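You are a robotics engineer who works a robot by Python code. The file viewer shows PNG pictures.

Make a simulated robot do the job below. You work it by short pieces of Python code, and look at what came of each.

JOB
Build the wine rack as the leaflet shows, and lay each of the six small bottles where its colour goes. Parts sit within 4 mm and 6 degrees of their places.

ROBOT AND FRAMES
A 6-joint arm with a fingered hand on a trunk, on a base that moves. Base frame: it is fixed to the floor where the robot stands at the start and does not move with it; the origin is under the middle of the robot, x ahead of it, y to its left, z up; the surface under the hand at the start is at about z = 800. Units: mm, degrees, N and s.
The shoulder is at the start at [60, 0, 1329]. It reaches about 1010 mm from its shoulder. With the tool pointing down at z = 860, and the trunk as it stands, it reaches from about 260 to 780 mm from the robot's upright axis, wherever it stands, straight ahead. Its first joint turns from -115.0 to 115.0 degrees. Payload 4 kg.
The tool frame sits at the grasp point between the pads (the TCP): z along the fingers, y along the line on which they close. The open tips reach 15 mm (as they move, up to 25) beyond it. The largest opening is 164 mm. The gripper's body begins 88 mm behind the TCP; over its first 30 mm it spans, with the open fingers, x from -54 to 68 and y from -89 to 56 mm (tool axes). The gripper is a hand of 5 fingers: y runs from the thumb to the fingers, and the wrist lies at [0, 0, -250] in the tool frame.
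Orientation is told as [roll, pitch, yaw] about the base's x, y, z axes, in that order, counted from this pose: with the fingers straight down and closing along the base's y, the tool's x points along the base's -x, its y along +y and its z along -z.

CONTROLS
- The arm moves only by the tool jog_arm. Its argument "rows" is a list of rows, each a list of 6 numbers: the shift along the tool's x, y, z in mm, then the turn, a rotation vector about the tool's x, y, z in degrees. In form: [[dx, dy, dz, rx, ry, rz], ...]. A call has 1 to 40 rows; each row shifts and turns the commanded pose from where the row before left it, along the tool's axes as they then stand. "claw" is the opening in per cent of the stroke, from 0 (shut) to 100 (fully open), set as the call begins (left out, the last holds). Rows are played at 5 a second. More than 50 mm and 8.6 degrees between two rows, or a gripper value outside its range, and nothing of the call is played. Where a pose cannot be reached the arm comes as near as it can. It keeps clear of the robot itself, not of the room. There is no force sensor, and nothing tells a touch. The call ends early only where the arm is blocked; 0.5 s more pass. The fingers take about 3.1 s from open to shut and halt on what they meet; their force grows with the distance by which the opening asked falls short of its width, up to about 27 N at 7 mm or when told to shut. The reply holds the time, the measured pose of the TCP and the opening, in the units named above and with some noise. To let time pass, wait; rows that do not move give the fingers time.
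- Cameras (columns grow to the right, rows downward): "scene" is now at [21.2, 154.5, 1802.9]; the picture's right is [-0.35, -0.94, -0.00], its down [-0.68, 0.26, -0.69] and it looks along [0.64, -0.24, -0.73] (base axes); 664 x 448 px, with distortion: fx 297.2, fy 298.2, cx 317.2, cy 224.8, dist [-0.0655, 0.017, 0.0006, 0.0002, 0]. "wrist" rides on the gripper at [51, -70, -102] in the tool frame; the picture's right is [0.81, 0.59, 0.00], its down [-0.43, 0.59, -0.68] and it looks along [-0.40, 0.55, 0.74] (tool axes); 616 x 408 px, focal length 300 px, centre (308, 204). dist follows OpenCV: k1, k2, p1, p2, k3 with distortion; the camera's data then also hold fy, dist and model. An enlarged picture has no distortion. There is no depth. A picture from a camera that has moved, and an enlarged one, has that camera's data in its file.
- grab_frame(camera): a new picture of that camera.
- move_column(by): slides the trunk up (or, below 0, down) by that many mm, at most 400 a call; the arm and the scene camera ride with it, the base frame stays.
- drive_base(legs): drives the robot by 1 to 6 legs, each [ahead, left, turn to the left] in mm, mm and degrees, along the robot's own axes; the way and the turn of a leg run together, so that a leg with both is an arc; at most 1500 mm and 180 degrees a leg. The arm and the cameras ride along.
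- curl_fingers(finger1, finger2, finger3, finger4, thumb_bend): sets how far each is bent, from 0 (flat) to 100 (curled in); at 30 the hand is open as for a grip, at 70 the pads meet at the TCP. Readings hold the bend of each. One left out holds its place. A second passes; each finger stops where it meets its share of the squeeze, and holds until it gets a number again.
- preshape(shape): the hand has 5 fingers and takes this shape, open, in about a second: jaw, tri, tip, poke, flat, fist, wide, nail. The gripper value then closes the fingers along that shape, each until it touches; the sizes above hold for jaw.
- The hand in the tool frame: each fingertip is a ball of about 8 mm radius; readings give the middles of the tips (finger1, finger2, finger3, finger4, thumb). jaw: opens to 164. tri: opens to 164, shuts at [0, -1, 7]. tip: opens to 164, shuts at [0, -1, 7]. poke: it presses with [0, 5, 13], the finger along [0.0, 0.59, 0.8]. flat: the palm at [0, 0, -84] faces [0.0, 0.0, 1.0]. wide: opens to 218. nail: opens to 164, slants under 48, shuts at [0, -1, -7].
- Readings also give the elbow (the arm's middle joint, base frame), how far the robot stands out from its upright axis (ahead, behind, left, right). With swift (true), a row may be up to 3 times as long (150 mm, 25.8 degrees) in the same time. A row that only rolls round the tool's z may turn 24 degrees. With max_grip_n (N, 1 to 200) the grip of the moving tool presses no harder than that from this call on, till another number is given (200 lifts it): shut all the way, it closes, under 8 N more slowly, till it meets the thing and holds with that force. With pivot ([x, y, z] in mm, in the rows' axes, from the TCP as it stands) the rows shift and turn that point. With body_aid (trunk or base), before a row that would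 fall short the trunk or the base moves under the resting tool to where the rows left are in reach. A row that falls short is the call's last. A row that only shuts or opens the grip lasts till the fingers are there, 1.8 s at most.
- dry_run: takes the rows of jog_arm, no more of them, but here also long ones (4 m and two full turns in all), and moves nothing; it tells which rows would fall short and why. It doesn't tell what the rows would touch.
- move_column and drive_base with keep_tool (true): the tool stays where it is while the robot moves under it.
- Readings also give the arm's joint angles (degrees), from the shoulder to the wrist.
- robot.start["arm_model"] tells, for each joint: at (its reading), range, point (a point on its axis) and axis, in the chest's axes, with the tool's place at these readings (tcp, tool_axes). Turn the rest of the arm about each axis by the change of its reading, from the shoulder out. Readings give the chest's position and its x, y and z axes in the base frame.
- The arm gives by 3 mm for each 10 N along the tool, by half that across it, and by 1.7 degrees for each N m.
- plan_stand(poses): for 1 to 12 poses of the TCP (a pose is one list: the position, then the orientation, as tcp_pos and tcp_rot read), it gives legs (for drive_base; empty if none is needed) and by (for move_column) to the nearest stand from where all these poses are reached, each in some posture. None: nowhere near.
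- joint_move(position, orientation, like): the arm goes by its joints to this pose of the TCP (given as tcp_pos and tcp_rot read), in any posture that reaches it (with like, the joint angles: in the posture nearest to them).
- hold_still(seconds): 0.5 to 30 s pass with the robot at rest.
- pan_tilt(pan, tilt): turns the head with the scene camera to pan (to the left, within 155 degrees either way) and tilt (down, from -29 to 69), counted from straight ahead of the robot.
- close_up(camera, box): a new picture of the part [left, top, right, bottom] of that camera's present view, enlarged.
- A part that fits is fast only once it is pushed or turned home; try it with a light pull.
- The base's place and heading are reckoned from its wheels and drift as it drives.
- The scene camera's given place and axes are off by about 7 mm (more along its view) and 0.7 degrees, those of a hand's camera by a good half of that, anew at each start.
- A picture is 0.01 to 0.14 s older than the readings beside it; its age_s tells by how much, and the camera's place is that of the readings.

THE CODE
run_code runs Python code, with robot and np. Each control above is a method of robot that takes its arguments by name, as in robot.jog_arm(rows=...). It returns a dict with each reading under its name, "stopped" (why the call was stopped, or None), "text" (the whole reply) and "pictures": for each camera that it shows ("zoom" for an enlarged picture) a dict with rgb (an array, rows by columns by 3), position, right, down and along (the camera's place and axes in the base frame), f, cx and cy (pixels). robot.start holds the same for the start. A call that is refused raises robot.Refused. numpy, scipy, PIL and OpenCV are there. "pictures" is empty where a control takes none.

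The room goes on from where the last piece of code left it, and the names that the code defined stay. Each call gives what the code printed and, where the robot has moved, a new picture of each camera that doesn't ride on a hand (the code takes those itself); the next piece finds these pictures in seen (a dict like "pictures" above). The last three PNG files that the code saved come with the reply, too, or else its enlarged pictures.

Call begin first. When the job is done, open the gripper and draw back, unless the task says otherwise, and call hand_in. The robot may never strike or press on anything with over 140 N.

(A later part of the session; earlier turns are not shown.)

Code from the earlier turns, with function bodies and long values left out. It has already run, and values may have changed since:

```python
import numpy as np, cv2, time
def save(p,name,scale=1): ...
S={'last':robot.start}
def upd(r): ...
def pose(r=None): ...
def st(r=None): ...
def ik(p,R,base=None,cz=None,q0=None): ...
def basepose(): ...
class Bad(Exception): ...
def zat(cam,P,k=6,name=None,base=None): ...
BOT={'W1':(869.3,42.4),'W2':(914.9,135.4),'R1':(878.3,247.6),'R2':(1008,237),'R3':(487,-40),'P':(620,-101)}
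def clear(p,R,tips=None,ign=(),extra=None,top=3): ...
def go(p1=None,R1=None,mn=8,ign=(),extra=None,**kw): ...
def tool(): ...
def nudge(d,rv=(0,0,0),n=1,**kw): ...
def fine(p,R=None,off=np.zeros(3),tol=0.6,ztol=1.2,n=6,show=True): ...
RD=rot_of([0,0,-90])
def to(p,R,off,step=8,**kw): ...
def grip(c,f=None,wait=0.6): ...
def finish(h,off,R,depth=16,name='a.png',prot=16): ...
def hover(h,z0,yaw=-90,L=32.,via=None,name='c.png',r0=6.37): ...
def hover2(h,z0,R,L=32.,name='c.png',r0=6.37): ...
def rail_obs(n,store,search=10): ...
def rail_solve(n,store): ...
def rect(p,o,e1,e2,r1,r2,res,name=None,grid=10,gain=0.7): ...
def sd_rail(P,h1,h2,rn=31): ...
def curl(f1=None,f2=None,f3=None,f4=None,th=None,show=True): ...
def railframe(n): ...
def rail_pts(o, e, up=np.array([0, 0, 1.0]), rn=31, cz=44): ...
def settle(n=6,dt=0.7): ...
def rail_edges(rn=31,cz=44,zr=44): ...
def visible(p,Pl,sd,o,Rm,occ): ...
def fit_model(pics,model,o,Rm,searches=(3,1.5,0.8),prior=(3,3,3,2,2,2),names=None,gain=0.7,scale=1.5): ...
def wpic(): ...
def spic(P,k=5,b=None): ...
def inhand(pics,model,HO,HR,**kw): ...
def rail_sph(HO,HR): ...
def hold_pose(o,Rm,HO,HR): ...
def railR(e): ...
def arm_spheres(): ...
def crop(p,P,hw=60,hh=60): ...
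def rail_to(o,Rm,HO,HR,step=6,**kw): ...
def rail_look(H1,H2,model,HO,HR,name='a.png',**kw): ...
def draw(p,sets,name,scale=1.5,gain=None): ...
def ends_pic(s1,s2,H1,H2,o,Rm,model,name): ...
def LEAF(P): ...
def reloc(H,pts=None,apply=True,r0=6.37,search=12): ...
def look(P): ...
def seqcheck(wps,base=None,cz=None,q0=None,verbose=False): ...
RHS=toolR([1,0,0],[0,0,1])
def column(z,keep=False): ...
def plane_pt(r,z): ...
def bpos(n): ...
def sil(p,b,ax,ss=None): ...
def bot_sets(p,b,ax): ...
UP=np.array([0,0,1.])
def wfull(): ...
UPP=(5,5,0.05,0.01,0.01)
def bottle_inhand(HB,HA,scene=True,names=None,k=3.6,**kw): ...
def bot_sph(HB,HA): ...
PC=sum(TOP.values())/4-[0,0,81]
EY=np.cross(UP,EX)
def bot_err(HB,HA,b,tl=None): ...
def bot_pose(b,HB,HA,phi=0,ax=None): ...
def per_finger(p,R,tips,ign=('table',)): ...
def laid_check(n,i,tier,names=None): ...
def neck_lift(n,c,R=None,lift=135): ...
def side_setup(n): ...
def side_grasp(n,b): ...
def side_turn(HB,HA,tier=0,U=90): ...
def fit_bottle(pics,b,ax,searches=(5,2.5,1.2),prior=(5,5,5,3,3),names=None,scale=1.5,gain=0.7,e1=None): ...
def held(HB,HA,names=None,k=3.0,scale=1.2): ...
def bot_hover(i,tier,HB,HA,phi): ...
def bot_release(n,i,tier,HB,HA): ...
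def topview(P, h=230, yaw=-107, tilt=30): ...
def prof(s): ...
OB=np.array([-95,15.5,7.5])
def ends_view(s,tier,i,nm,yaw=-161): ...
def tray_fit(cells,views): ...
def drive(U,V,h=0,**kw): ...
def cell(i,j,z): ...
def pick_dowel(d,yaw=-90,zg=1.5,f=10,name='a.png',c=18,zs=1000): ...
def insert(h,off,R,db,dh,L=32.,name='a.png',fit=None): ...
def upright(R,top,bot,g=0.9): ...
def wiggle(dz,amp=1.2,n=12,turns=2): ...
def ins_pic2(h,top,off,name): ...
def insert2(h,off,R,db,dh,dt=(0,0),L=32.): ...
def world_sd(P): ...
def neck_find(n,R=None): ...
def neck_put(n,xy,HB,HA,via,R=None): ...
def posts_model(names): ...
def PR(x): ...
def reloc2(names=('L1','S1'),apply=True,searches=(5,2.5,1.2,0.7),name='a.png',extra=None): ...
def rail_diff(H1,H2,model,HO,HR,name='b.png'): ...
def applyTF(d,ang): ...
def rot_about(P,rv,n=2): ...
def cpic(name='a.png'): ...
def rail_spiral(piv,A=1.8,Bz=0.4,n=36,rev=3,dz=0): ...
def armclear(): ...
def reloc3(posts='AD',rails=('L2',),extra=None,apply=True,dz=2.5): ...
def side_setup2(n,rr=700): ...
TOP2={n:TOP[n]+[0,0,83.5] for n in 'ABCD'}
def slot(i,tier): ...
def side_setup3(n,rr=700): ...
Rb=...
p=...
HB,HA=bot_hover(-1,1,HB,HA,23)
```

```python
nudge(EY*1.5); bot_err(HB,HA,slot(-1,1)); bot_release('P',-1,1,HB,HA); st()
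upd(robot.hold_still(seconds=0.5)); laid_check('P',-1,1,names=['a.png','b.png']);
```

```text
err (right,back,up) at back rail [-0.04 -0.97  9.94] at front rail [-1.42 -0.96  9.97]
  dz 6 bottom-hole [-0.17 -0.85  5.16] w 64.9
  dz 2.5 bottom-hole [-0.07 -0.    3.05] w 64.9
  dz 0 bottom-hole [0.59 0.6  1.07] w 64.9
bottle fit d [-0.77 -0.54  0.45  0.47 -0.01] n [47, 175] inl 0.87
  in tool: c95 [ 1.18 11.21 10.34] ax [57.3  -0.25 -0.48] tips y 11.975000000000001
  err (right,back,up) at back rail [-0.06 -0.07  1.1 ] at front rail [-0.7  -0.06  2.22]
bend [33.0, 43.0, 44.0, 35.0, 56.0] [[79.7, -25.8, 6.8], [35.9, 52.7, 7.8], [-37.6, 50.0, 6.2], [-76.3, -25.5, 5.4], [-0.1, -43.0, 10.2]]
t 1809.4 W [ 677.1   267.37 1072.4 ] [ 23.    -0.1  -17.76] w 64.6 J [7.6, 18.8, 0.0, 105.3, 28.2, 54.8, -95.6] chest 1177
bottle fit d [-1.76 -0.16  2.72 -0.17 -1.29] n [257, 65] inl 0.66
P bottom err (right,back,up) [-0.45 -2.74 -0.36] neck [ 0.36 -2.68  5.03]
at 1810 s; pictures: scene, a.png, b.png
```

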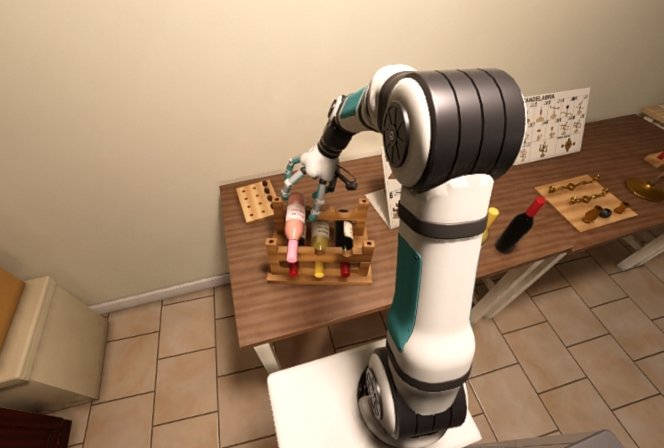

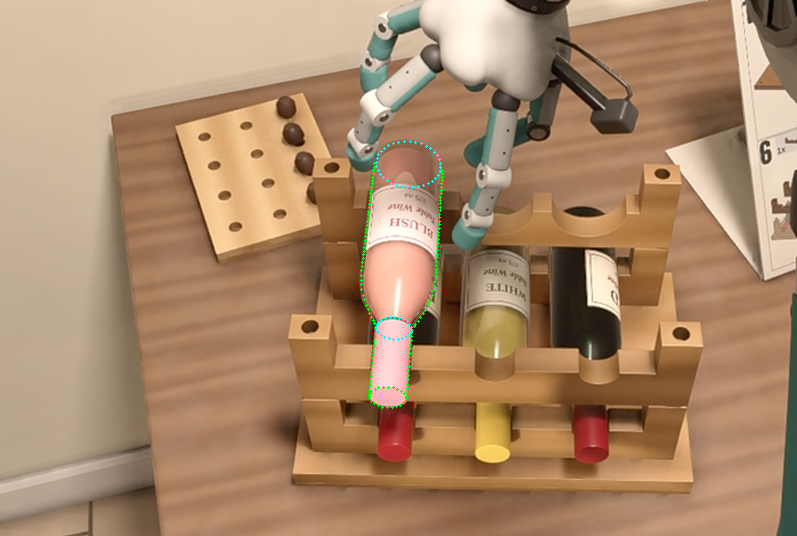

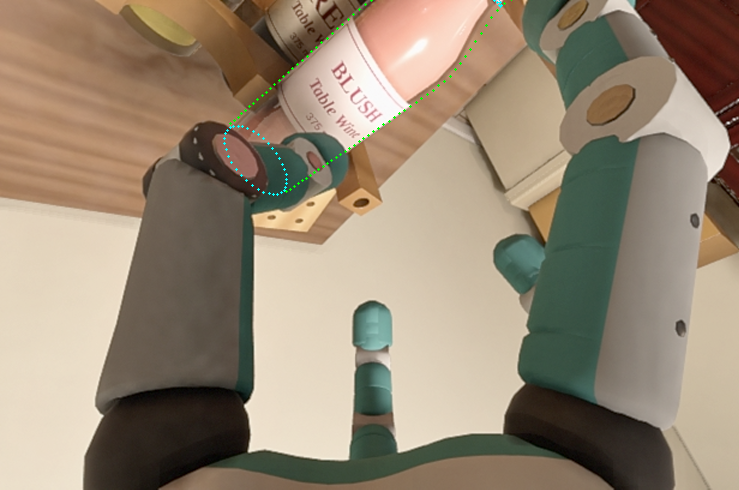

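```python
go(pose()[0]+[0,0,40],None,show=False); upd(robot.preshape(shape='tri')); grip(100,200,0.5)
im=ends_view(-113,1,-1,'a.png'); st()
```

```text
t 1819.0 W [ 538.08  304.75 1050.5 ] [ -18.     12.4  -162.86] w 162.5 J [3.8, 0.9, 0.0, 131.7, 30.0, 46.3, 46.7] chest 1176
at 1819 s; pictures: scene, a.png
```

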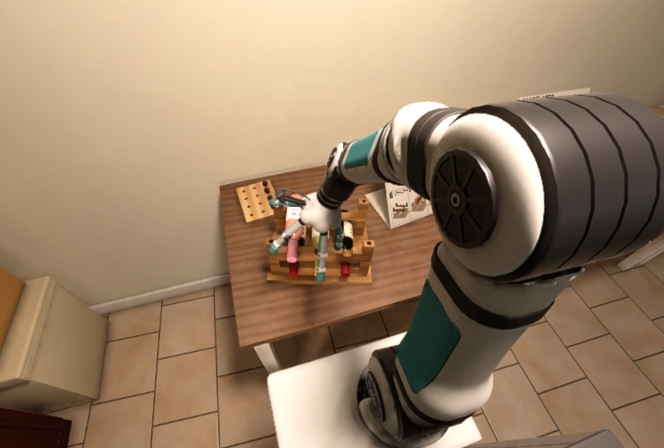

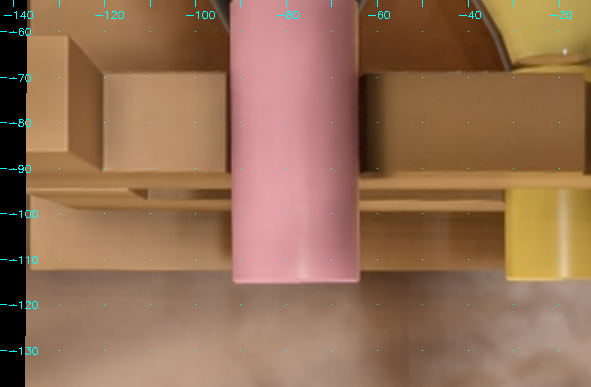

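```python
p,Rb=plane_pt(560,1140); go(pose()[0]+[0,0,60],None,show=False); go(p,Rb@RD,show=False); upd(robot.preshape(shape='jaw')); grip(50,200,0.3)
side_setup2('R2'); st()
bR=side_setup3('R2'); st(); print(clear(bR-RHS@OB,RHS,top=5))
```

```text
Traceback (most recent call last):
  File "code177", line 1, in <module>
    p,Rb=plane_pt(560,1140); go(pose()[0]+[0,0,60],None,show=False); go(p,Rb@RD,show=False); upd(robot.preshape(shape='jaw')); grip(50,200,0.3)
                                                                                                                               ~~~~^^^^^^^^^^^^
  File "code44", line 4, in grip
    upd(robot.jog_arm(rows=[[0]*6],claw=c,**kw)); r=upd(robot.hold_still(seconds=wait)); return r
                                                        ~~~~~~~~~~~~~~~~^^^^^^^^^^^^^^
Refused: 0.3 is not a number from 0.5 to 30
at 1826 s; pictures: scene
```

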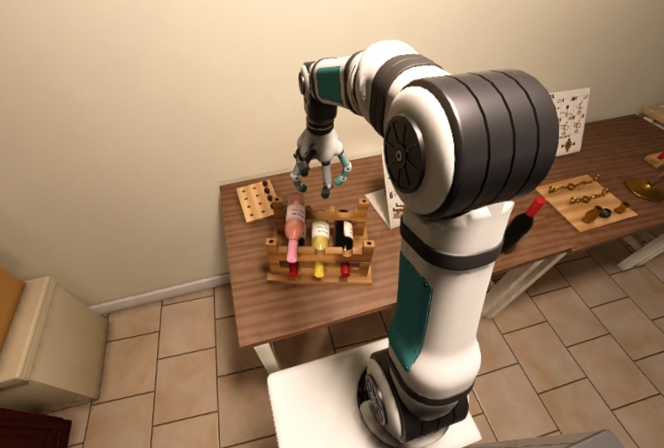

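```python
side_setup2('R2'); st()
bR=side_setup3('R2'); st(); print(clear(bR-RHS@OB,RHS,top=5))
```

```text
base [-324.63 -374.56    0.46]
t 1839.0 W [ 245.62 -368.85  998.4 ] [ -0.2    0.2  -89.26] w 81.3 J [0.0, 12.2, 0.0, 95.8, 0.3, 72.1, -0.3] chest 1001
bend [30.0, 30.0, 30.0, 35.0, 42.0] [[85.1, -27.5, 5.9], [52.8, 73.0, 7.0], [-53.3, 73.0, 6.3], [-75.5, -25.2, 7.8], [-0.4, -46.1, 5.8]]
bottle fit d [-0.72 -5.69 -0.    0.    0.  ] n [91, 240] inl 0.55
[ 488.54 -392.22  800.  ]
t 1854.6 W [ 393.93 -382.81  899.2 ] [-84.9   89.8   95.14] w 72.4 J [1.6, 35.0, 0.0, 125.2, -1.2, -70.3, 90.6] chest 1001
[(8.1, 'R2'), (9.7, 'table'), (49.2, 'W1'), (195.7, 'leaflet'), (405.4, 'plate')]
at 1855 s; pictures: scene, a.png, b.png
```

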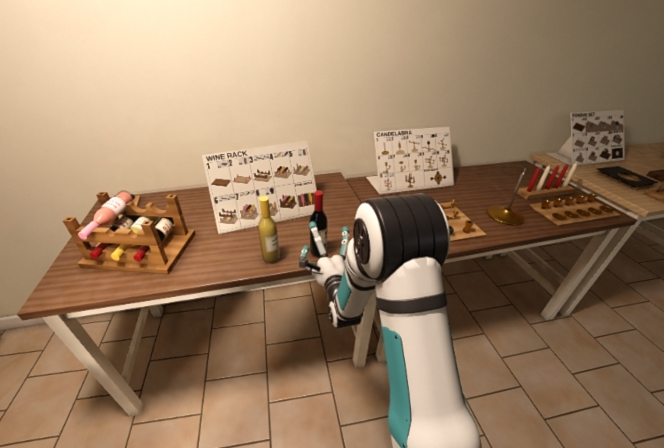

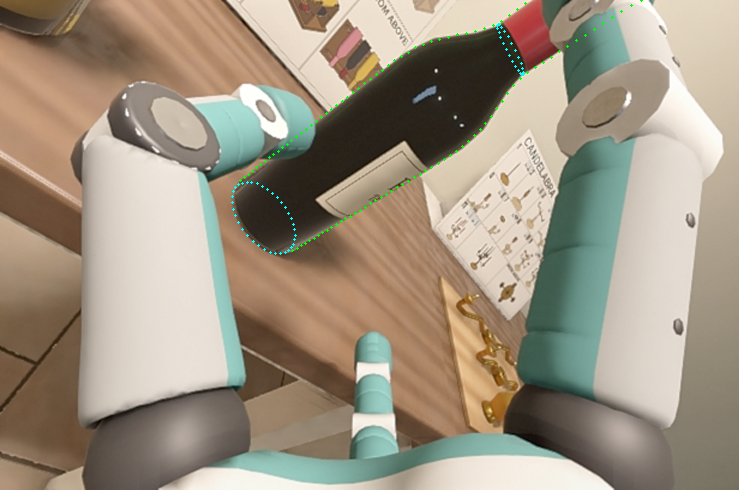

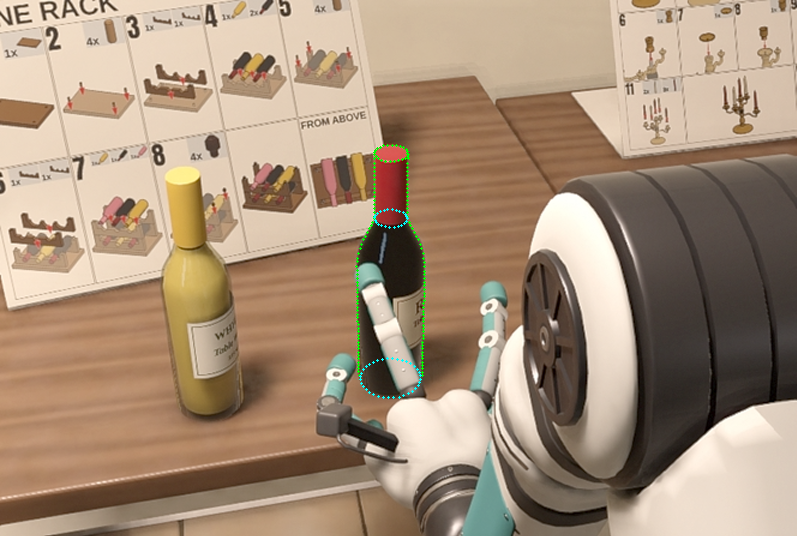

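```python
def side_grasp2(n,b):
    BOT[n]=(b[0],b[1]); bp=bpos(n); O2=OB+[0,5,0]
    to(bp+[-65,0,2],RHS,O2,tol=1,n=2,show=False); to(bp+[-32,0,1],RHS,O2,tol=1,n=1,show=False); to(bp+[0,0,0.5],RHS,O2,tol=1,n=1,show=False); fine(bp,RHS,OB,tol=0.8,n=3)
    curl(33,39,39,35,60,show=False); settle()
    for k in range(3):
        w=wfull(); z=spic(bp+[0,0,125],3.6); b,a=fit_bottle([w,z],bp,UP,prior=UPP); t,Rt=w['tool']; o=Rt.T@(b-t); print('in tool',o)
        if np.abs(o-OB)[1:].max()>5: raise Bad('bottle not where expected')
        if 5.5<o[2]<7.8 and abs(o[1]-15.5)<1.6: break
        BOT[n]=(b[0],b[1]); bp=bpos(n); fine(bp,RHS,np.array([-95,15.5,6.6]),tol=0.7,n=3); upd(robot.hold_still(seconds=0.5))
    curl(None,52,52,None,74,show=False); settle(); BOT.pop(n)
    nudge([0,0,12],n=6); nudge([0,0,13],n=3); upd(robot.hold_still(seconds=0.8))
    return held(np.array([-94.5,14,8.]),np.array([1.,0,0]),names=['a.png'],k=3.6,scale=1.2)
HB,HA=side_grasp2('R2',bR); st()
```

```text
fine 2 at [ 487.9  -392.48  800.42] err [-0.64 -0.27  0.42] rot [  74.16   89.78 -105.8 ]
bend [33.0, 39.0, 39.0, 35.0, 60.0] [[80.8, -25.7, 7.5], [42.6, 57.4, 6.6], [-42.1, 57.7, 7.3], [-75.5, -25.2, 7.8], [0.2, -27.5, 5.9]]
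bottle fit d [-0.25 -0.27 -0.01 -0.    0.  ] n [82, 185] inl 0.67
in tool [-95.47  14.96   8.31]
fine 3 at [ 488.94 -392.57  799.13] err [ 0.14 -0.62 -0.87] rot [  64.87   89.7  -115.09]
bottle fit d [-0.42  0.1  -0.02 -0.    0.  ] n [82, 179] inl 0.62
in tool [-94.37  15.02   6.84]
bend [33.0, 45.0, 45.0, 35.0, 70.0] [[80.8, -25.7, 7.5], [34.4, 49.1, 6.6], [-34.4, 49.0, 8.5], [-75.5, -25.2, 7.8], [-0.5, -21.1, 11.3]]
bottle fit d [ 0.07  2.23 -2.11  0.04  1.42] n [63, 168] inl 0.66
  in tool: c95 [-1.61 14.75 10.23] ax [57.28  1.42 -0.04] tips y 14.675
t 1871.3 W [ 482.26 -377.21  921.  ] [  19.9    89.8  -160.16] w 65.0 J [0.9, 39.0, 0.0, 110.0, -0.5, -58.9, 90.2] chest 1001
at 1871 s; pictures: scene, a.png
```

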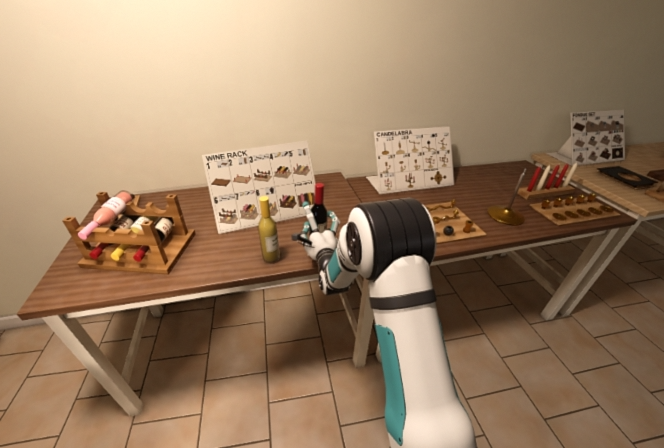

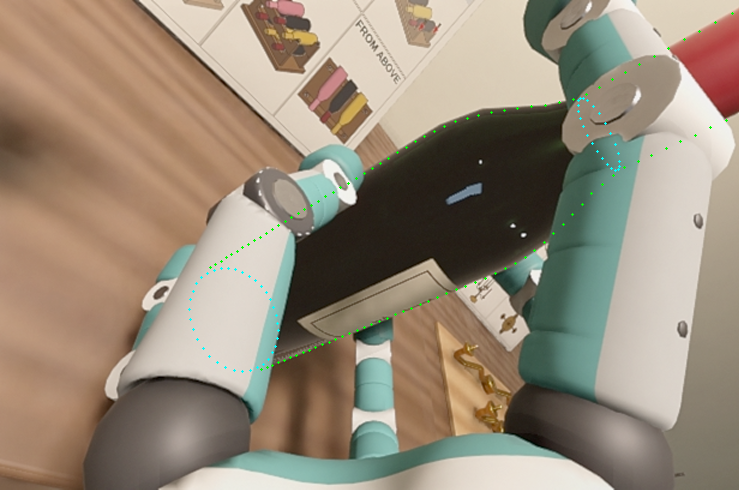

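```python
side_turn(HB,HA,tier=1); reloc(TOP2,search=18); reloc(TOP2,apply=False); HB,HA=held(HB,HA,names=['a.png','b.png']); print(S['last']['fingertips'])
for phi in (18,22,27,30,33):
    p,R=bot_pose(slot(0,1),HB,HA,phi); print(phi,per_finger(p,R,S['last']['fingertips']),clear(p,R),ik(p,R)[1])
```

```text
base [-320.42  214.57   -0.34]
base [ 75.83 237.43  -0.41]
t 1899.3 W [ 635.17  231.35 1108.8 ] [ -0.    -0.1  -18.36] w 65.0 J [0.0, 13.9, 0.0, 103.4, 0.0, 62.5, -72.0] chest 1179
   A [ 3.54 -8.61] 6.38 0.9
   B [ 3.41 -9.4 ] 6.38 0.94
   C [-1.55 -7.96] 6.36 0.93
   D [-0.52 -7.39] 6.38 0.91
reloc shift [-1.22  8.34] ang 0.81 res 0.8873139424335079
   A [-0.07 -0.82] 6.38 0.94
   B [0.77 0.61] 6.37 0.83
   C [-0.57  0.86] 6.37 0.92
   D [-0.33 -0.68] 6.39 0.92
bottle fit d [-0.04  0.79 -0.34  0.17 -0.7 ] n [61, 147] inl 0.74
  in tool: c95 [-1.95 14.05 11.01] ax [57.3   0.72 -0.21] tips y 14.100000000000003
[[80.8, -25.7, 7.5], [33.1, 49.7, 7.5], [-31.8, 49.1, 8.3], [-75.5, -25.2, 7.8], [0.4, -21.2, 12.5]]
18 ['S2 9.5', 'laidP 11.6', 'L2 5.6', 'L2 4.0', 'L2 31.3'] [(4.0, 'L2'), (9.5, 'S2'), (11.1, 'laidP')] 37.87852439315974
22 ['S2 9.5', 'laidP 13.3', 'L2 7.5', 'L2 3.6', 'L2 31.0'] [(3.6, 'L2'), (9.5, 'S2'), (12.6, 'laidP')] 36.89189030069182
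27 ['S2 9.5', 'laidP 15.5', 'L2 9.8', 'L2 3.2', 'L2 29.9'] [(3.2, 'L2'), (9.5, 'S2'), (14.8, 'laidP')] 35.02656919217717
30 ['S2 9.5', 'laidP 17.0', 'L2 11.2', 'L2 3.0', 'L2 29.1'] [(3.0, 'L2'), (9.5, 'S2'), (16.2, 'laidP')] 33.610028906532335
33 ['S2 9.5', 'laidP 18.5', 'L2 12.5', 'L2 2.8', 'L2 28.6'] [(2.8, 'L2'), (9.5, 'S2'), (17.7, 'laidP')] 32.00020462946825
at 1901 s; pictures: scene, a.png, b.png
```

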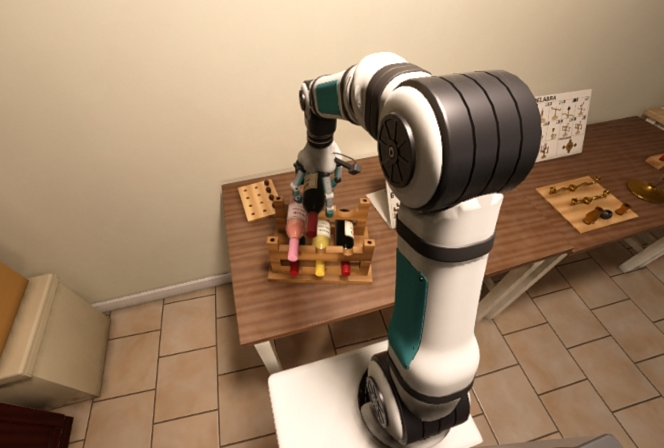

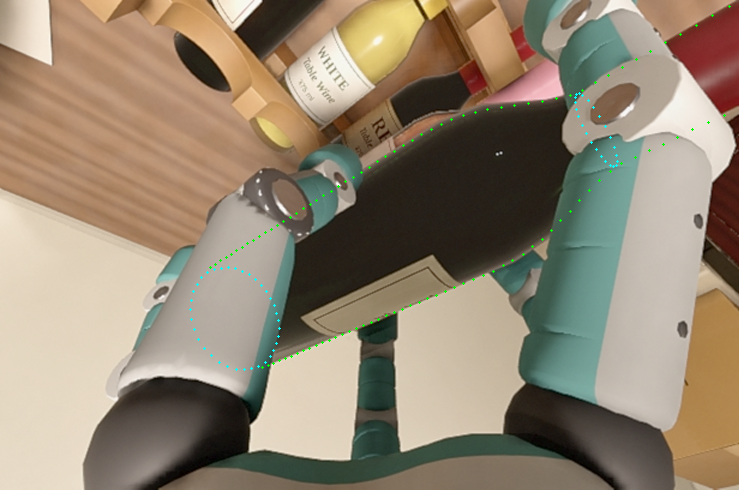

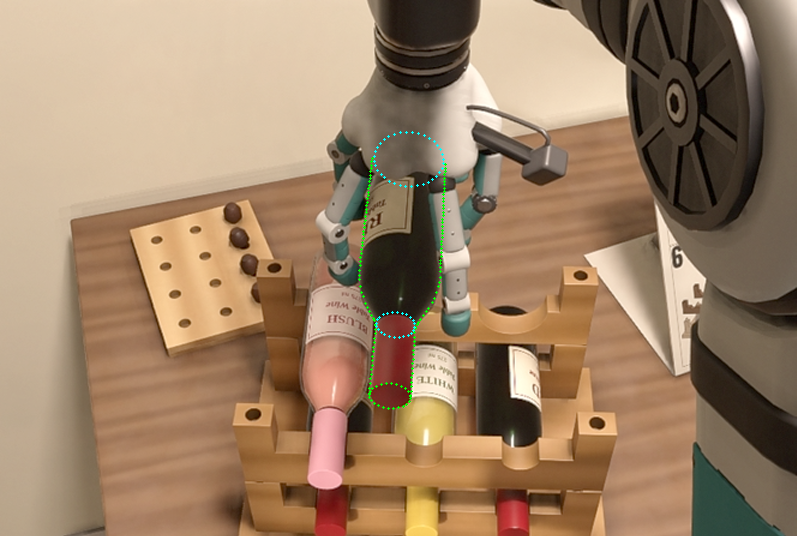

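```python
curl(f4=30); settle(); HB,HA=bot_hover(0,1,HB,HA,25); print(S['last']['fingertips'])
```

```text
bend [33.0, 45.0, 45.0, 32.0, 70.0] [[80.8, -25.7, 7.5], [33.1, 49.7, 7.5], [-31.8, 49.1, 8.3], [-81.0, -26.1, 6.4], [0.4, -21.2, 12.5]]
bend [33.0, 45.0, 45.0, 31.0, 70.0] [[80.8, -25.7, 7.5], [33.1, 49.7, 7.5], [-31.8, 49.1, 8.3], [-84.0, -26.7, 7.2], [0.4, -21.2, 12.5]]
['S2 9.5', 'laidP 14.6', 'L2 8.9', 'L2 8.1', 'L2 30.6'] [(8.1, 'L2'), (9.5, 'S2'), (13.9, 'laidP')]
bottle fit d [-0.4   0.66  0.51  0.17 -0.13] n [65, 176] inl 0.79
  in tool: c95 [-1.43 13.41 11.67] ax [57.3   0.59 -0.37] tips y 13.799999999999999
fine 3 at [664.91 228.09 957.8 ] err [0.82 0.33 0.8 ] rot [ 24.84  -0.63 -16.5 ]
bottle fit d [-0.5  -0.3   0.57  0.22  0.09] n [63, 177] inl 0.7
  in tool: c95 [-0.85 13.31 11.37] ax [57.29  0.68 -0.59] tips y 13.799999999999999
  err (right,back,up) at back rail [-0.51  0.11 10.85] at front rail [ 0.06  0.11 11.41]
[[80.8, -25.7, 7.5], [32.9, 48.5, 8.5], [-31.8, 49.1, 8.3], [-84.0, -26.7, 7.2], [0.4, -21.2, 12.5]]
at 1912 s; pictures: scene, a.png, b.png
```

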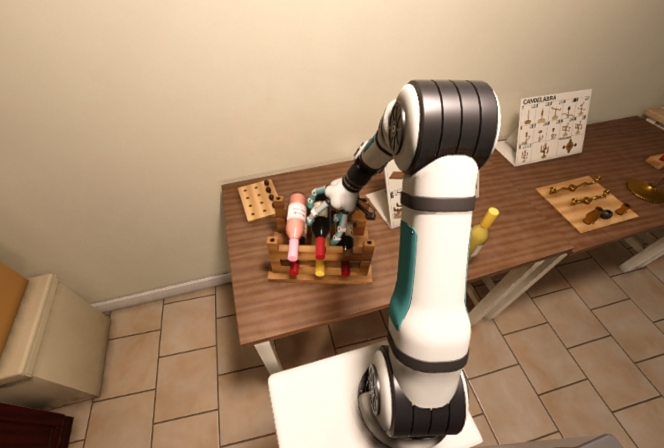

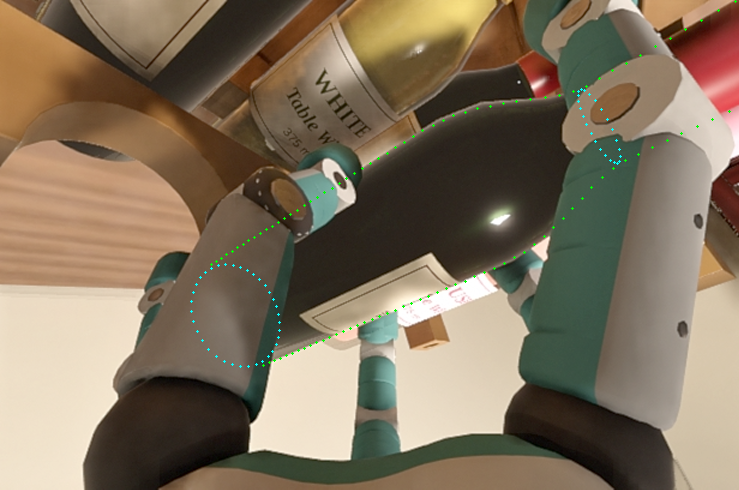

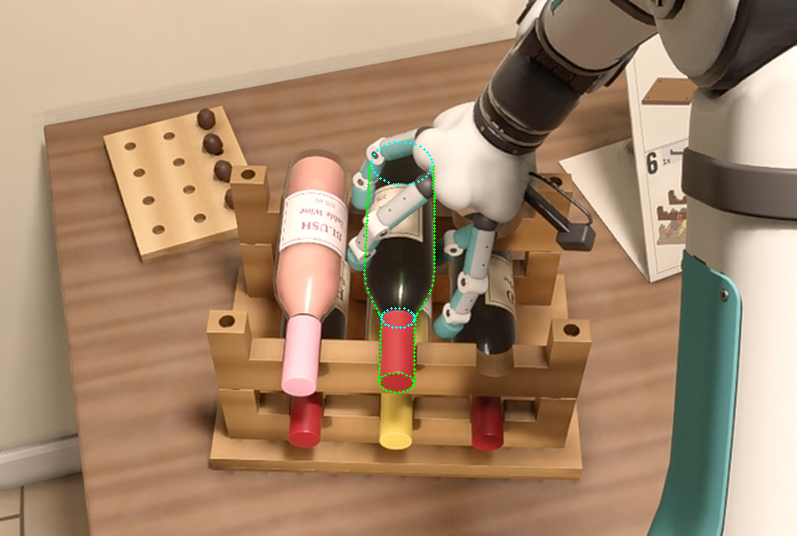

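```python
bot_release('R2',0,1,HB,HA); st()
upd(robot.hold_still(seconds=0.5)); z=zat('scene',PC+[0,0,110],3.5); save(z['rgb'],'b.png')
go(pose()[0]+[0,0,40],None,show=False); upd(robot.preshape(shape='tri')); grip(100,200,0.5)
im=ends_view(-113,1,0,'a.png'); st()
```

```text
dz 6 bottom-hole [0.28 0.63 5.22] w 65.0
  dz 2.5 bottom-hole [-1.47 -0.65  3.17] w 65.0
  dz 0 bottom-hole [ 1.93 -1.22 -0.14] w 65.0
bottle fit d [-0.17 -0.1   1.1   0.15 -0.09] n [59, 176] inl 0.64
  in tool: c95 [ 0.25 13.65 11.26] ax [57.29  0.59 -0.75] tips y 13.799999999999999
  err (right,back,up) at back rail [ 0.06  1.09 -0.11] at front rail [0.97 1.1  0.51]
bend [33.0, 42.0, 42.0, 30.0, 60.0] [[80.8, -25.7, 7.5], [39.4, 53.4, 7.0], [-38.3, 53.2, 5.9], [-85.0, -27.7, 6.7], [0.3, -28.1, 6.5]]
t 1921.0 W [ 650.21  190.13 1074.7 ] [ 25.1   -0.8  -16.54] w 64.8 J [17.4, 18.8, 0.0, 106.0, 29.9, 58.4, -107.2] chest 1178
t 1930.3 W [ 515.17  228.16 1052.  ] [ -17.9    12.6  -162.94] w 163.8 J [15.8, 0.9, 0.0, 132.2, 29.0, 50.1, 36.0] chest 1178
at 1930 s; pictures: scene, b.png, a.png
```

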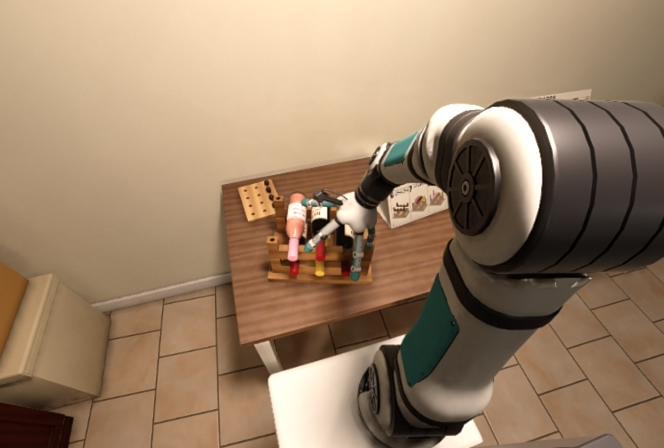

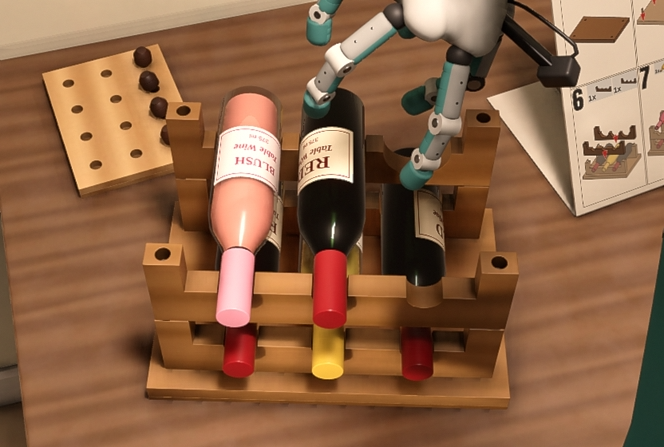

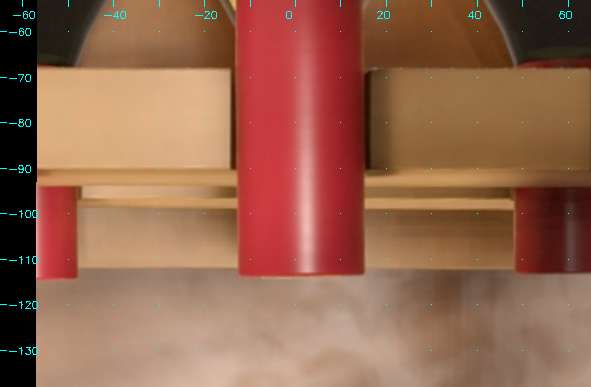

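```python
p,Rb=plane_pt(560,1140); go(pose()[0]+[0,0,60],None,show=False); go(p,Rb@RD,show=False); upd(robot.preshape(shape='jaw')); grip(50,200,0.5)
side_setup2('W1'); st()
bW=side_setup3('W1'); st(); print(clear(bW-RHS@OB,RHS,top=5))
```

```text
base [-321.77 -207.62   -0.54]
t 1949.5 W [ 247.43 -213.1   999.4 ] [ -0.2    0.   -90.34] w 81.4 J [0.1, 12.2, 0.0, 95.5, 0.1, 72.4, -0.3] chest 998
bend [30.0, 30.0, 30.0, 35.0, 50.0] [[86.1, -27.9, 6.5], [52.9, 72.2, 6.8], [-52.8, 73.2, 7.2], [-75.9, -24.9, 5.6], [-0.1, -45.5, 5.2]]
bottle fit d [-2.58 -4.23 -0.01 -0.01  0.  ] n [89, 235] inl 0.76
[ 492.47 -225.92  799.99]
t 1964.3 W [ 393.83 -215.47  897.5 ] [-25.    89.6  155.06] w 72.4 J [0.5, 34.6, 0.0, 125.7, -1.0, -70.0, 90.6] chest 998
[(6.8, 'W1'), (7.2, 'table'), (175.0, 'leaflet'), (249.2, 'plate'), (253.5, 'S1')]
at 1964 s; pictures: scene, a.png, b.png
```

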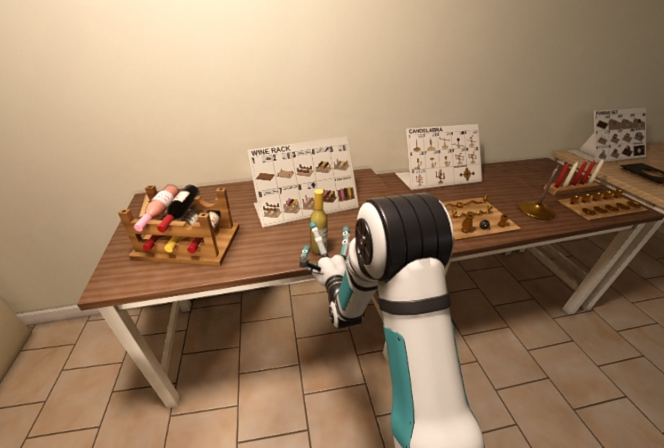

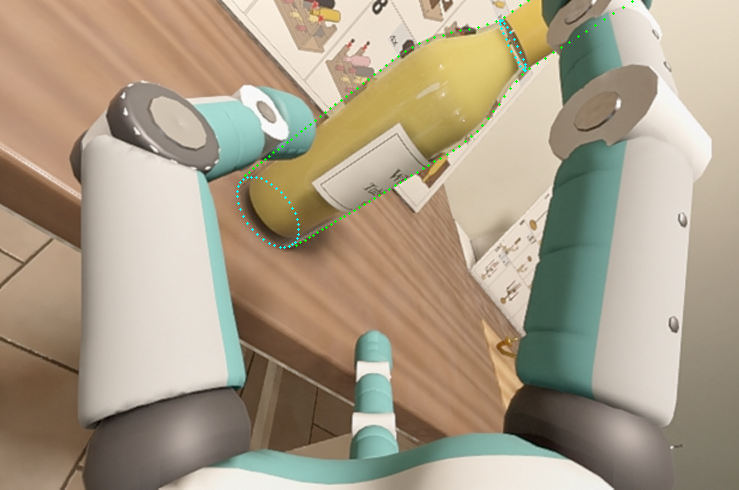

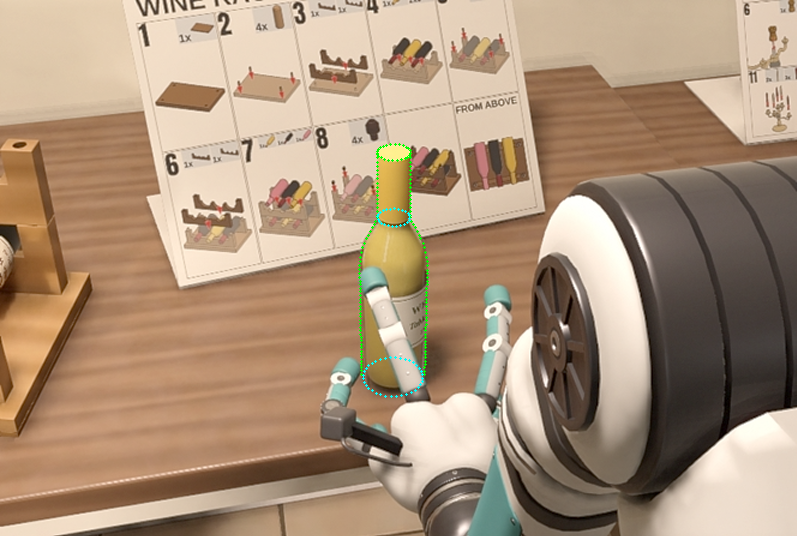

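```python
HB,HA=side_grasp2('W1',bW); st()
```

```text
fine 3 at [ 492.45 -225.21  799.2 ] err [-0.02  0.71 -0.8 ] rot [-179.23   89.93    0.66]
bend [33.0, 39.0, 39.0, 35.0, 60.0] [[79.4, -26.1, 7.3], [41.3, 57.6, 6.8], [-41.9, 58.5, 6.9], [-75.9, -24.9, 5.6], [0.5, -28.1, 5.5]]
bottle fit d [ 0.16  0.02 -0.01 -0.    0.  ] n [85, 163] inl 0.77
in tool [-93.56  15.66   6.98]
bend [33.0, 45.0, 45.0, 35.0, 70.0] [[79.4, -26.1, 7.3], [34.6, 47.5, 6.7], [-33.9, 47.7, 7.1], [-75.9, -24.9, 5.6], [-0.2, -21.2, 13.4]]
bottle fit d [0.32 2.41 0.97 1.92 0.69] n [50, 177] inl 0.67
  in tool: c95 [ 1.47 13.97 10.41] ax [57.26  0.69 -1.92] tips y 13.65
t 1979.7 W [ 487.19 -208.96  917.8 ] [-73.3   89.8  106.56] w 65.6 J [-0.4, 39.7, 0.0, 109.3, -0.1, -59.1, 90.3] chest 997
at 1980 s; pictures: scene, a.png
```

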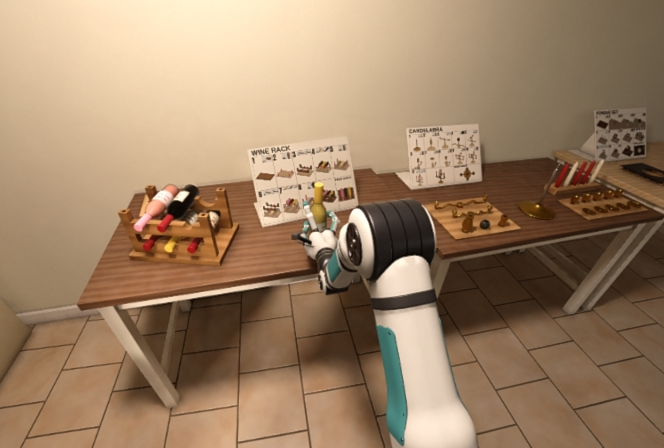

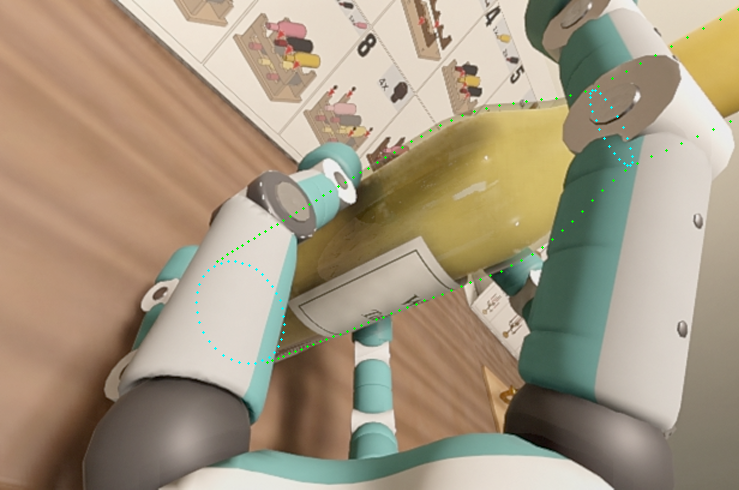

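```python
side_turn(HB,HA,tier=1); reloc(TOP2,search=18); reloc(TOP2,apply=False); curl(f4=14); settle(8); HB,HA=held(HB,HA,names=['a.png','b.png']); print(S['last']['fingertips'])
for phi in (8,11,14,17,20):
    p,R=bot_pose(slot(1,1),HB,HA,phi); print(phi,per_finger(p,R,S['last']['fingertips']),clear(p,R),ik(p,R)[1])
```

```text
base [-322.38  241.15   -0.58]
base [ 95.89 231.97  -1.27]
t 2007.5 W [ 655.08  217.93 1113.6 ] [  0.4    0.1  -17.84] w 65.6 J [0.1, 13.6, 0.0, 103.5, 0.4, 62.6, -73.6] chest 1179
   A [ 5.65 -9.4 ] 6.4 0.96
   B [  5.19 -10.5 ] 6.42 0.98
   C [-0.22 -8.81] 6.38 0.95
   D [ 1.   -8.07] 6.42 0.92
reloc shift [-2.9  9.2] ang 0.93 res 0.9554173612615671
   A [ 0.28 -0.77] 6.4 0.92
   B [0.74 0.53] 6.36 0.92
   C [-0.69  0.95] 6.39 1.0
   D [-0.22 -0.64] 6.41 0.93
bend [33.0, 45.0, 45.0, 18.0, 70.0] [[78.9, -25.4, 6.8], [32.6, 48.7, 6.4], [-32.7, 48.5, 6.7], [-100.0, -31.5, -3.4], [-0.2, -21.2, 13.4]]
bend [33.0, 45.0, 45.0, 16.0, 70.0] [[78.9, -25.4, 6.8], [32.6, 48.7, 6.4], [-32.7, 48.5, 6.7], [-102.3, -32.5, -5.0], [-0.2, -21.2, 13.4]]
bottle fit d [-0.07  0.96 -2.4  -0.68 -0.47] n [65, 155] inl 0.75
  in tool: c95 [-0.89 13.6  11.45] ax [57.29  0.21 -1.24] tips y 13.700000000000001
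[[78.9, -25.4, 6.8], [32.6, 48.7, 6.4], [-32.7, 48.5, 6.7], [-102.3, -32.5, -5.0], [-0.2, -21.2, 13.4]]
8 ['S2 11.9', 'laidR2 8.7', 'L2 2.5', 'L2 15.1', 'L2 28.9'] [(2.5, 'L2'), (8.7, 'laidR2'), (11.9, 'S2')] 34.023635285603646
11 ['S2 11.9', 'laidR2 9.6', 'L2 3.9', 'L2 14.1', 'L2 28.9'] [(3.9, 'L2'), (9.6, 'laidR2'), (11.9, 'S2')] 33.92890189588347
14 ['S2 11.9', 'laidR2 10.5', 'L2 5.4', 'L2 12.6', 'L2 28.9'] [(5.4, 'L2'), (10.5, 'laidR2'), (11.9, 'S2')] 33.90463357776227
17 ['S2 11.8', 'laidR2 11.6', 'L2 6.9', 'L2 10.7', 'L2 28.9'] [(6.9, 'L2'), (11.6, 'laidR2'), (11.8, 'S2')] 33.95091466024219
20 ['S2 11.4', 'laidR2 12.8', 'L2 8.3', 'L2 8.3', 'L2 28.9'] [(8.3, 'L2'), (11.4, 'S2'), (12.8, 'laidR2')] 34.06758439727673
at 2012 s; pictures: scene, a.png, b.png
```

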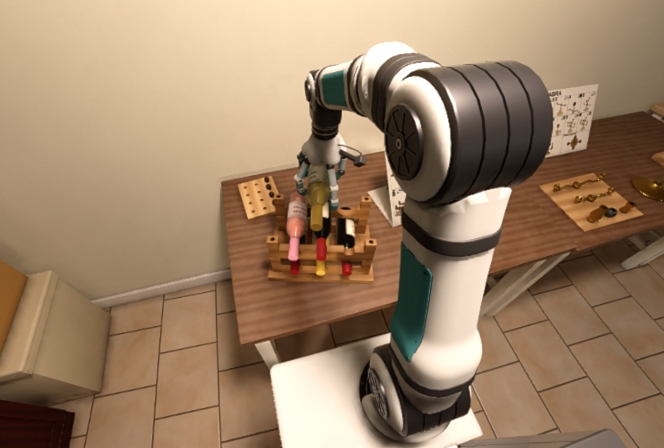

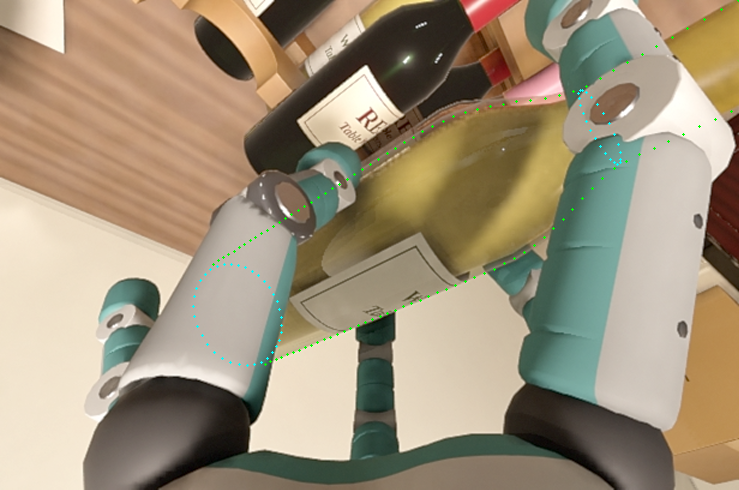

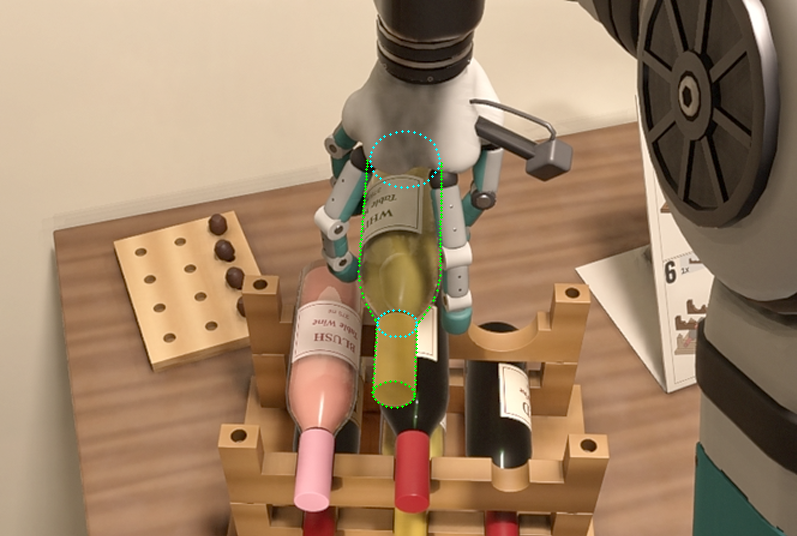

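```python
HB,HA=bot_hover(1,1,HB,HA,17); print(S['last']['fingertips'], armclear())
```

```text
['S2 11.8', 'laidR2 11.6', 'L2 6.9', 'L2 10.7', 'L2 28.9'] [(6.9, 'L2'), (11.6, 'laidR2'), (11.8, 'S2')]
bottle fit d [-0.42  0.09  1.05  0.03  0.23] n [66, 178] inl 0.79
  in tool: c95 [ 0.16 13.03 11.52] ax [57.28  0.44 -1.27] tips y 13.450000000000001
fine 3 at [641.28 153.72 955.74] err [ 0.09  0.52 -1.26] rot [ 16.77  -1.4  -16.93]
bottle fit d [-1.14 -1.07  0.93  0.06  0.07] n [51, 176] inl 0.84
  in tool: c95 [ 1.07 12.32 10.43] ax [57.28  0.51 -1.33] tips y 13.450000000000001
  err (right,back,up) at back rail [ 0.44 -1.    9.54] at front rail [ 0.54 -1.    9.61]
[[78.9, -25.4, 6.8], [31.7, 48.7, 6.9], [-32.7, 48.5, 6.7], [-102.3, -32.5, -5.0], [0.4, -21.7, 13.4]] [(179.8, 'L2'), (194.7, 'S2'), (206.9, 'leaflet')]
at 2021 s; pictures: scene, a.png, b.png
```

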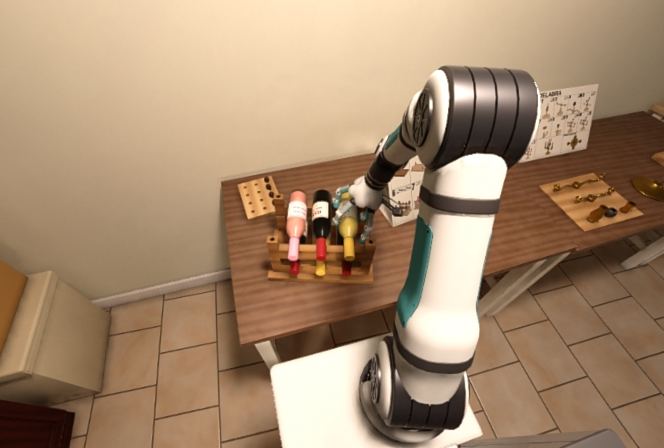

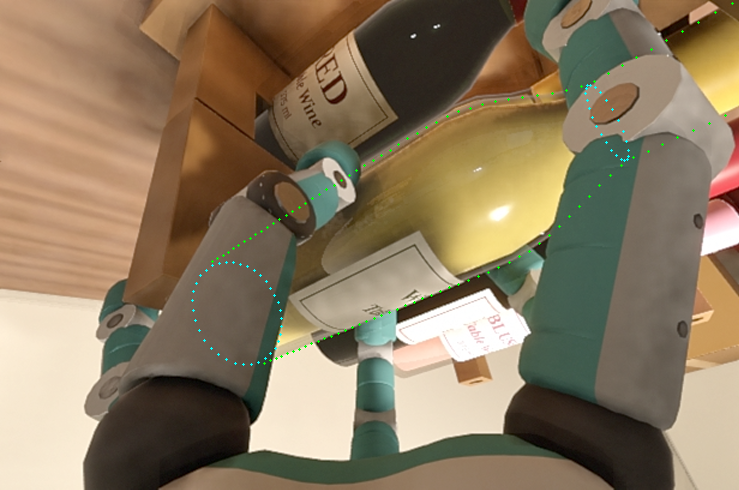

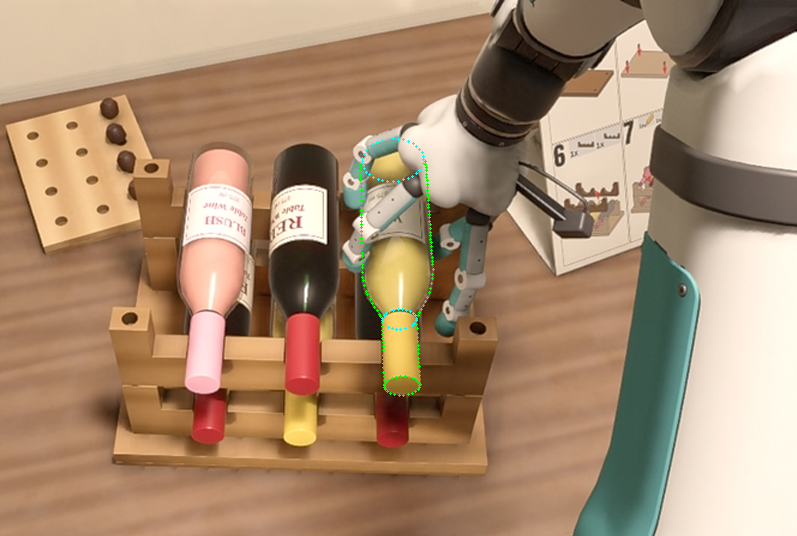

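```python
bot_release('W1',1,1,HB,HA); st()
upd(robot.hold_still(seconds=0.5)); z=zat('scene',PC+[0,0,110],3.5); save(z['rgb'],'b.png')
go(pose()[0]+[0,0,40],None,show=False); upd(robot.preshape(shape='tri')); grip(100,200,0.5)
im=ends_view(-113,1,1,'a.png'); st()
```

```text
dz 6 bottom-hole [-0.48 -0.84  7.37] w 65.6
  dz 2.5 bottom-hole [-0.74 -0.01  2.82] w 65.6
  dz 0 bottom-hole [-1.59 -0.35  1.93] w 65.6
bottle fit d [-0.28  0.41  1.07  0.41 -0.06] n [48, 179] inl 0.81
  in tool: c95 [ 2.16 13.18 10.81] ax [57.27  0.45 -1.75] tips y 13.450000000000001
  err (right,back,up) at back rail [-0.31 -2.5   1.43] at front rail [ 0.25 -2.5   2.57]
bend [33.0, 42.0, 43.0, 14.0, 60.0] [[78.9, -25.4, 6.8], [37.8, 51.7, 5.8], [-37.3, 50.8, 6.8], [-105.1, -34.3, -5.1], [-0.1, -28.5, 7.1]]
t 2031.0 W [ 630.04  124.23 1078.1 ] [ 16.8   -1.5  -17.02] w 65.2 J [20.7, 14.4, 0.0, 109.7, 20.3, 57.3, -105.5] chest 1179
t 2040.2 W [ 494.92  154.59 1048.  ] [ -17.7    12.5  -162.72] w 163.0 J [27.1, -0.4, 0.0, 134.2, 27.0, 53.5, 25.7] chest 1179
at 2040 s; pictures: scene, b.png, a.png
```

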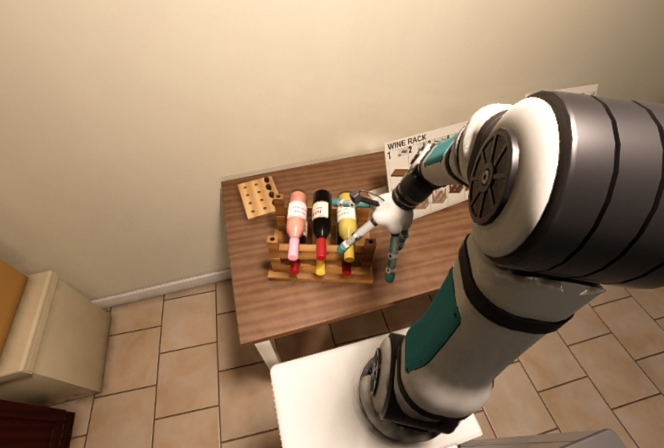

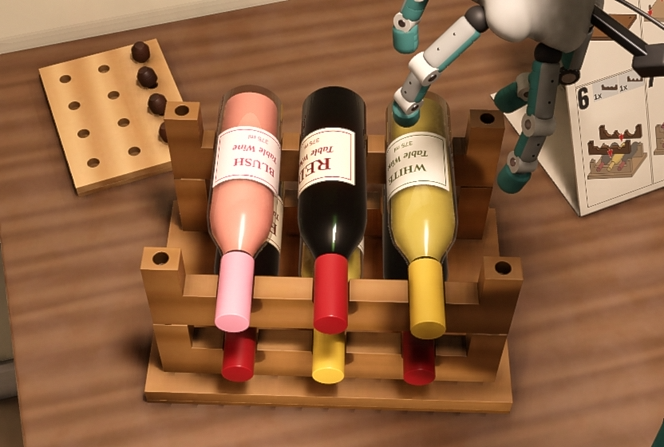

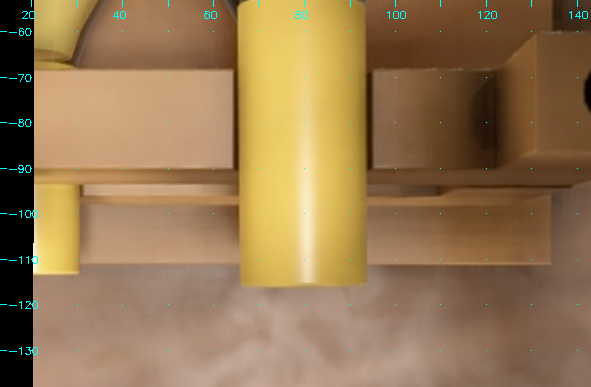

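```python
go(pose()[0]+[0,0,70],None,show=False); grip(45,200,0.5); p,Rb=plane_pt(600,1130); go(p,Rb@RD,show=False); column(1240,True)
drive(basepose()[0],200,0); drive(228,200,0); look([760,280,900]); st()
go([900,200,1100],RD,show=False)
reloc(TOP2,search=18); reloc(TOP2,apply=False); print(basepose())
```

```text
base [ 91.8  199.92  -0.37]
base [225.99 200.69  -0.19]
t 2054.4 W [ 821.56  199.01 1129.1 ] [ -0.1    0.1  -90.02] w 74.4 J [0.1, 22.0, 0.0, 98.2, 0.2, 59.6, -0.2] chest 1237
   A [-0.24 -1.78] 6.46 1.0
   B [ 0.13 -0.57] 6.39 0.99
   C [-1.44 -0.02] 6.4 0.85
   D [-1.17 -1.48] 6.53 0.86
reloc shift [0.68 0.96] ang 0.09 res 0.9978621361071021
   A [ 0.25 -0.77] 6.46 1.0
   B [0.71 0.6 ] 6.39 0.9
   C [-0.49  1.07] 6.43 0.88
   D [-0.19 -0.55] 6.52 0.74
[226.81 201.08  -0.09]
at 2056 s; pictures: scene, 3545_zoom.png, 3546_zoom.png, 3547_zoom.png
```

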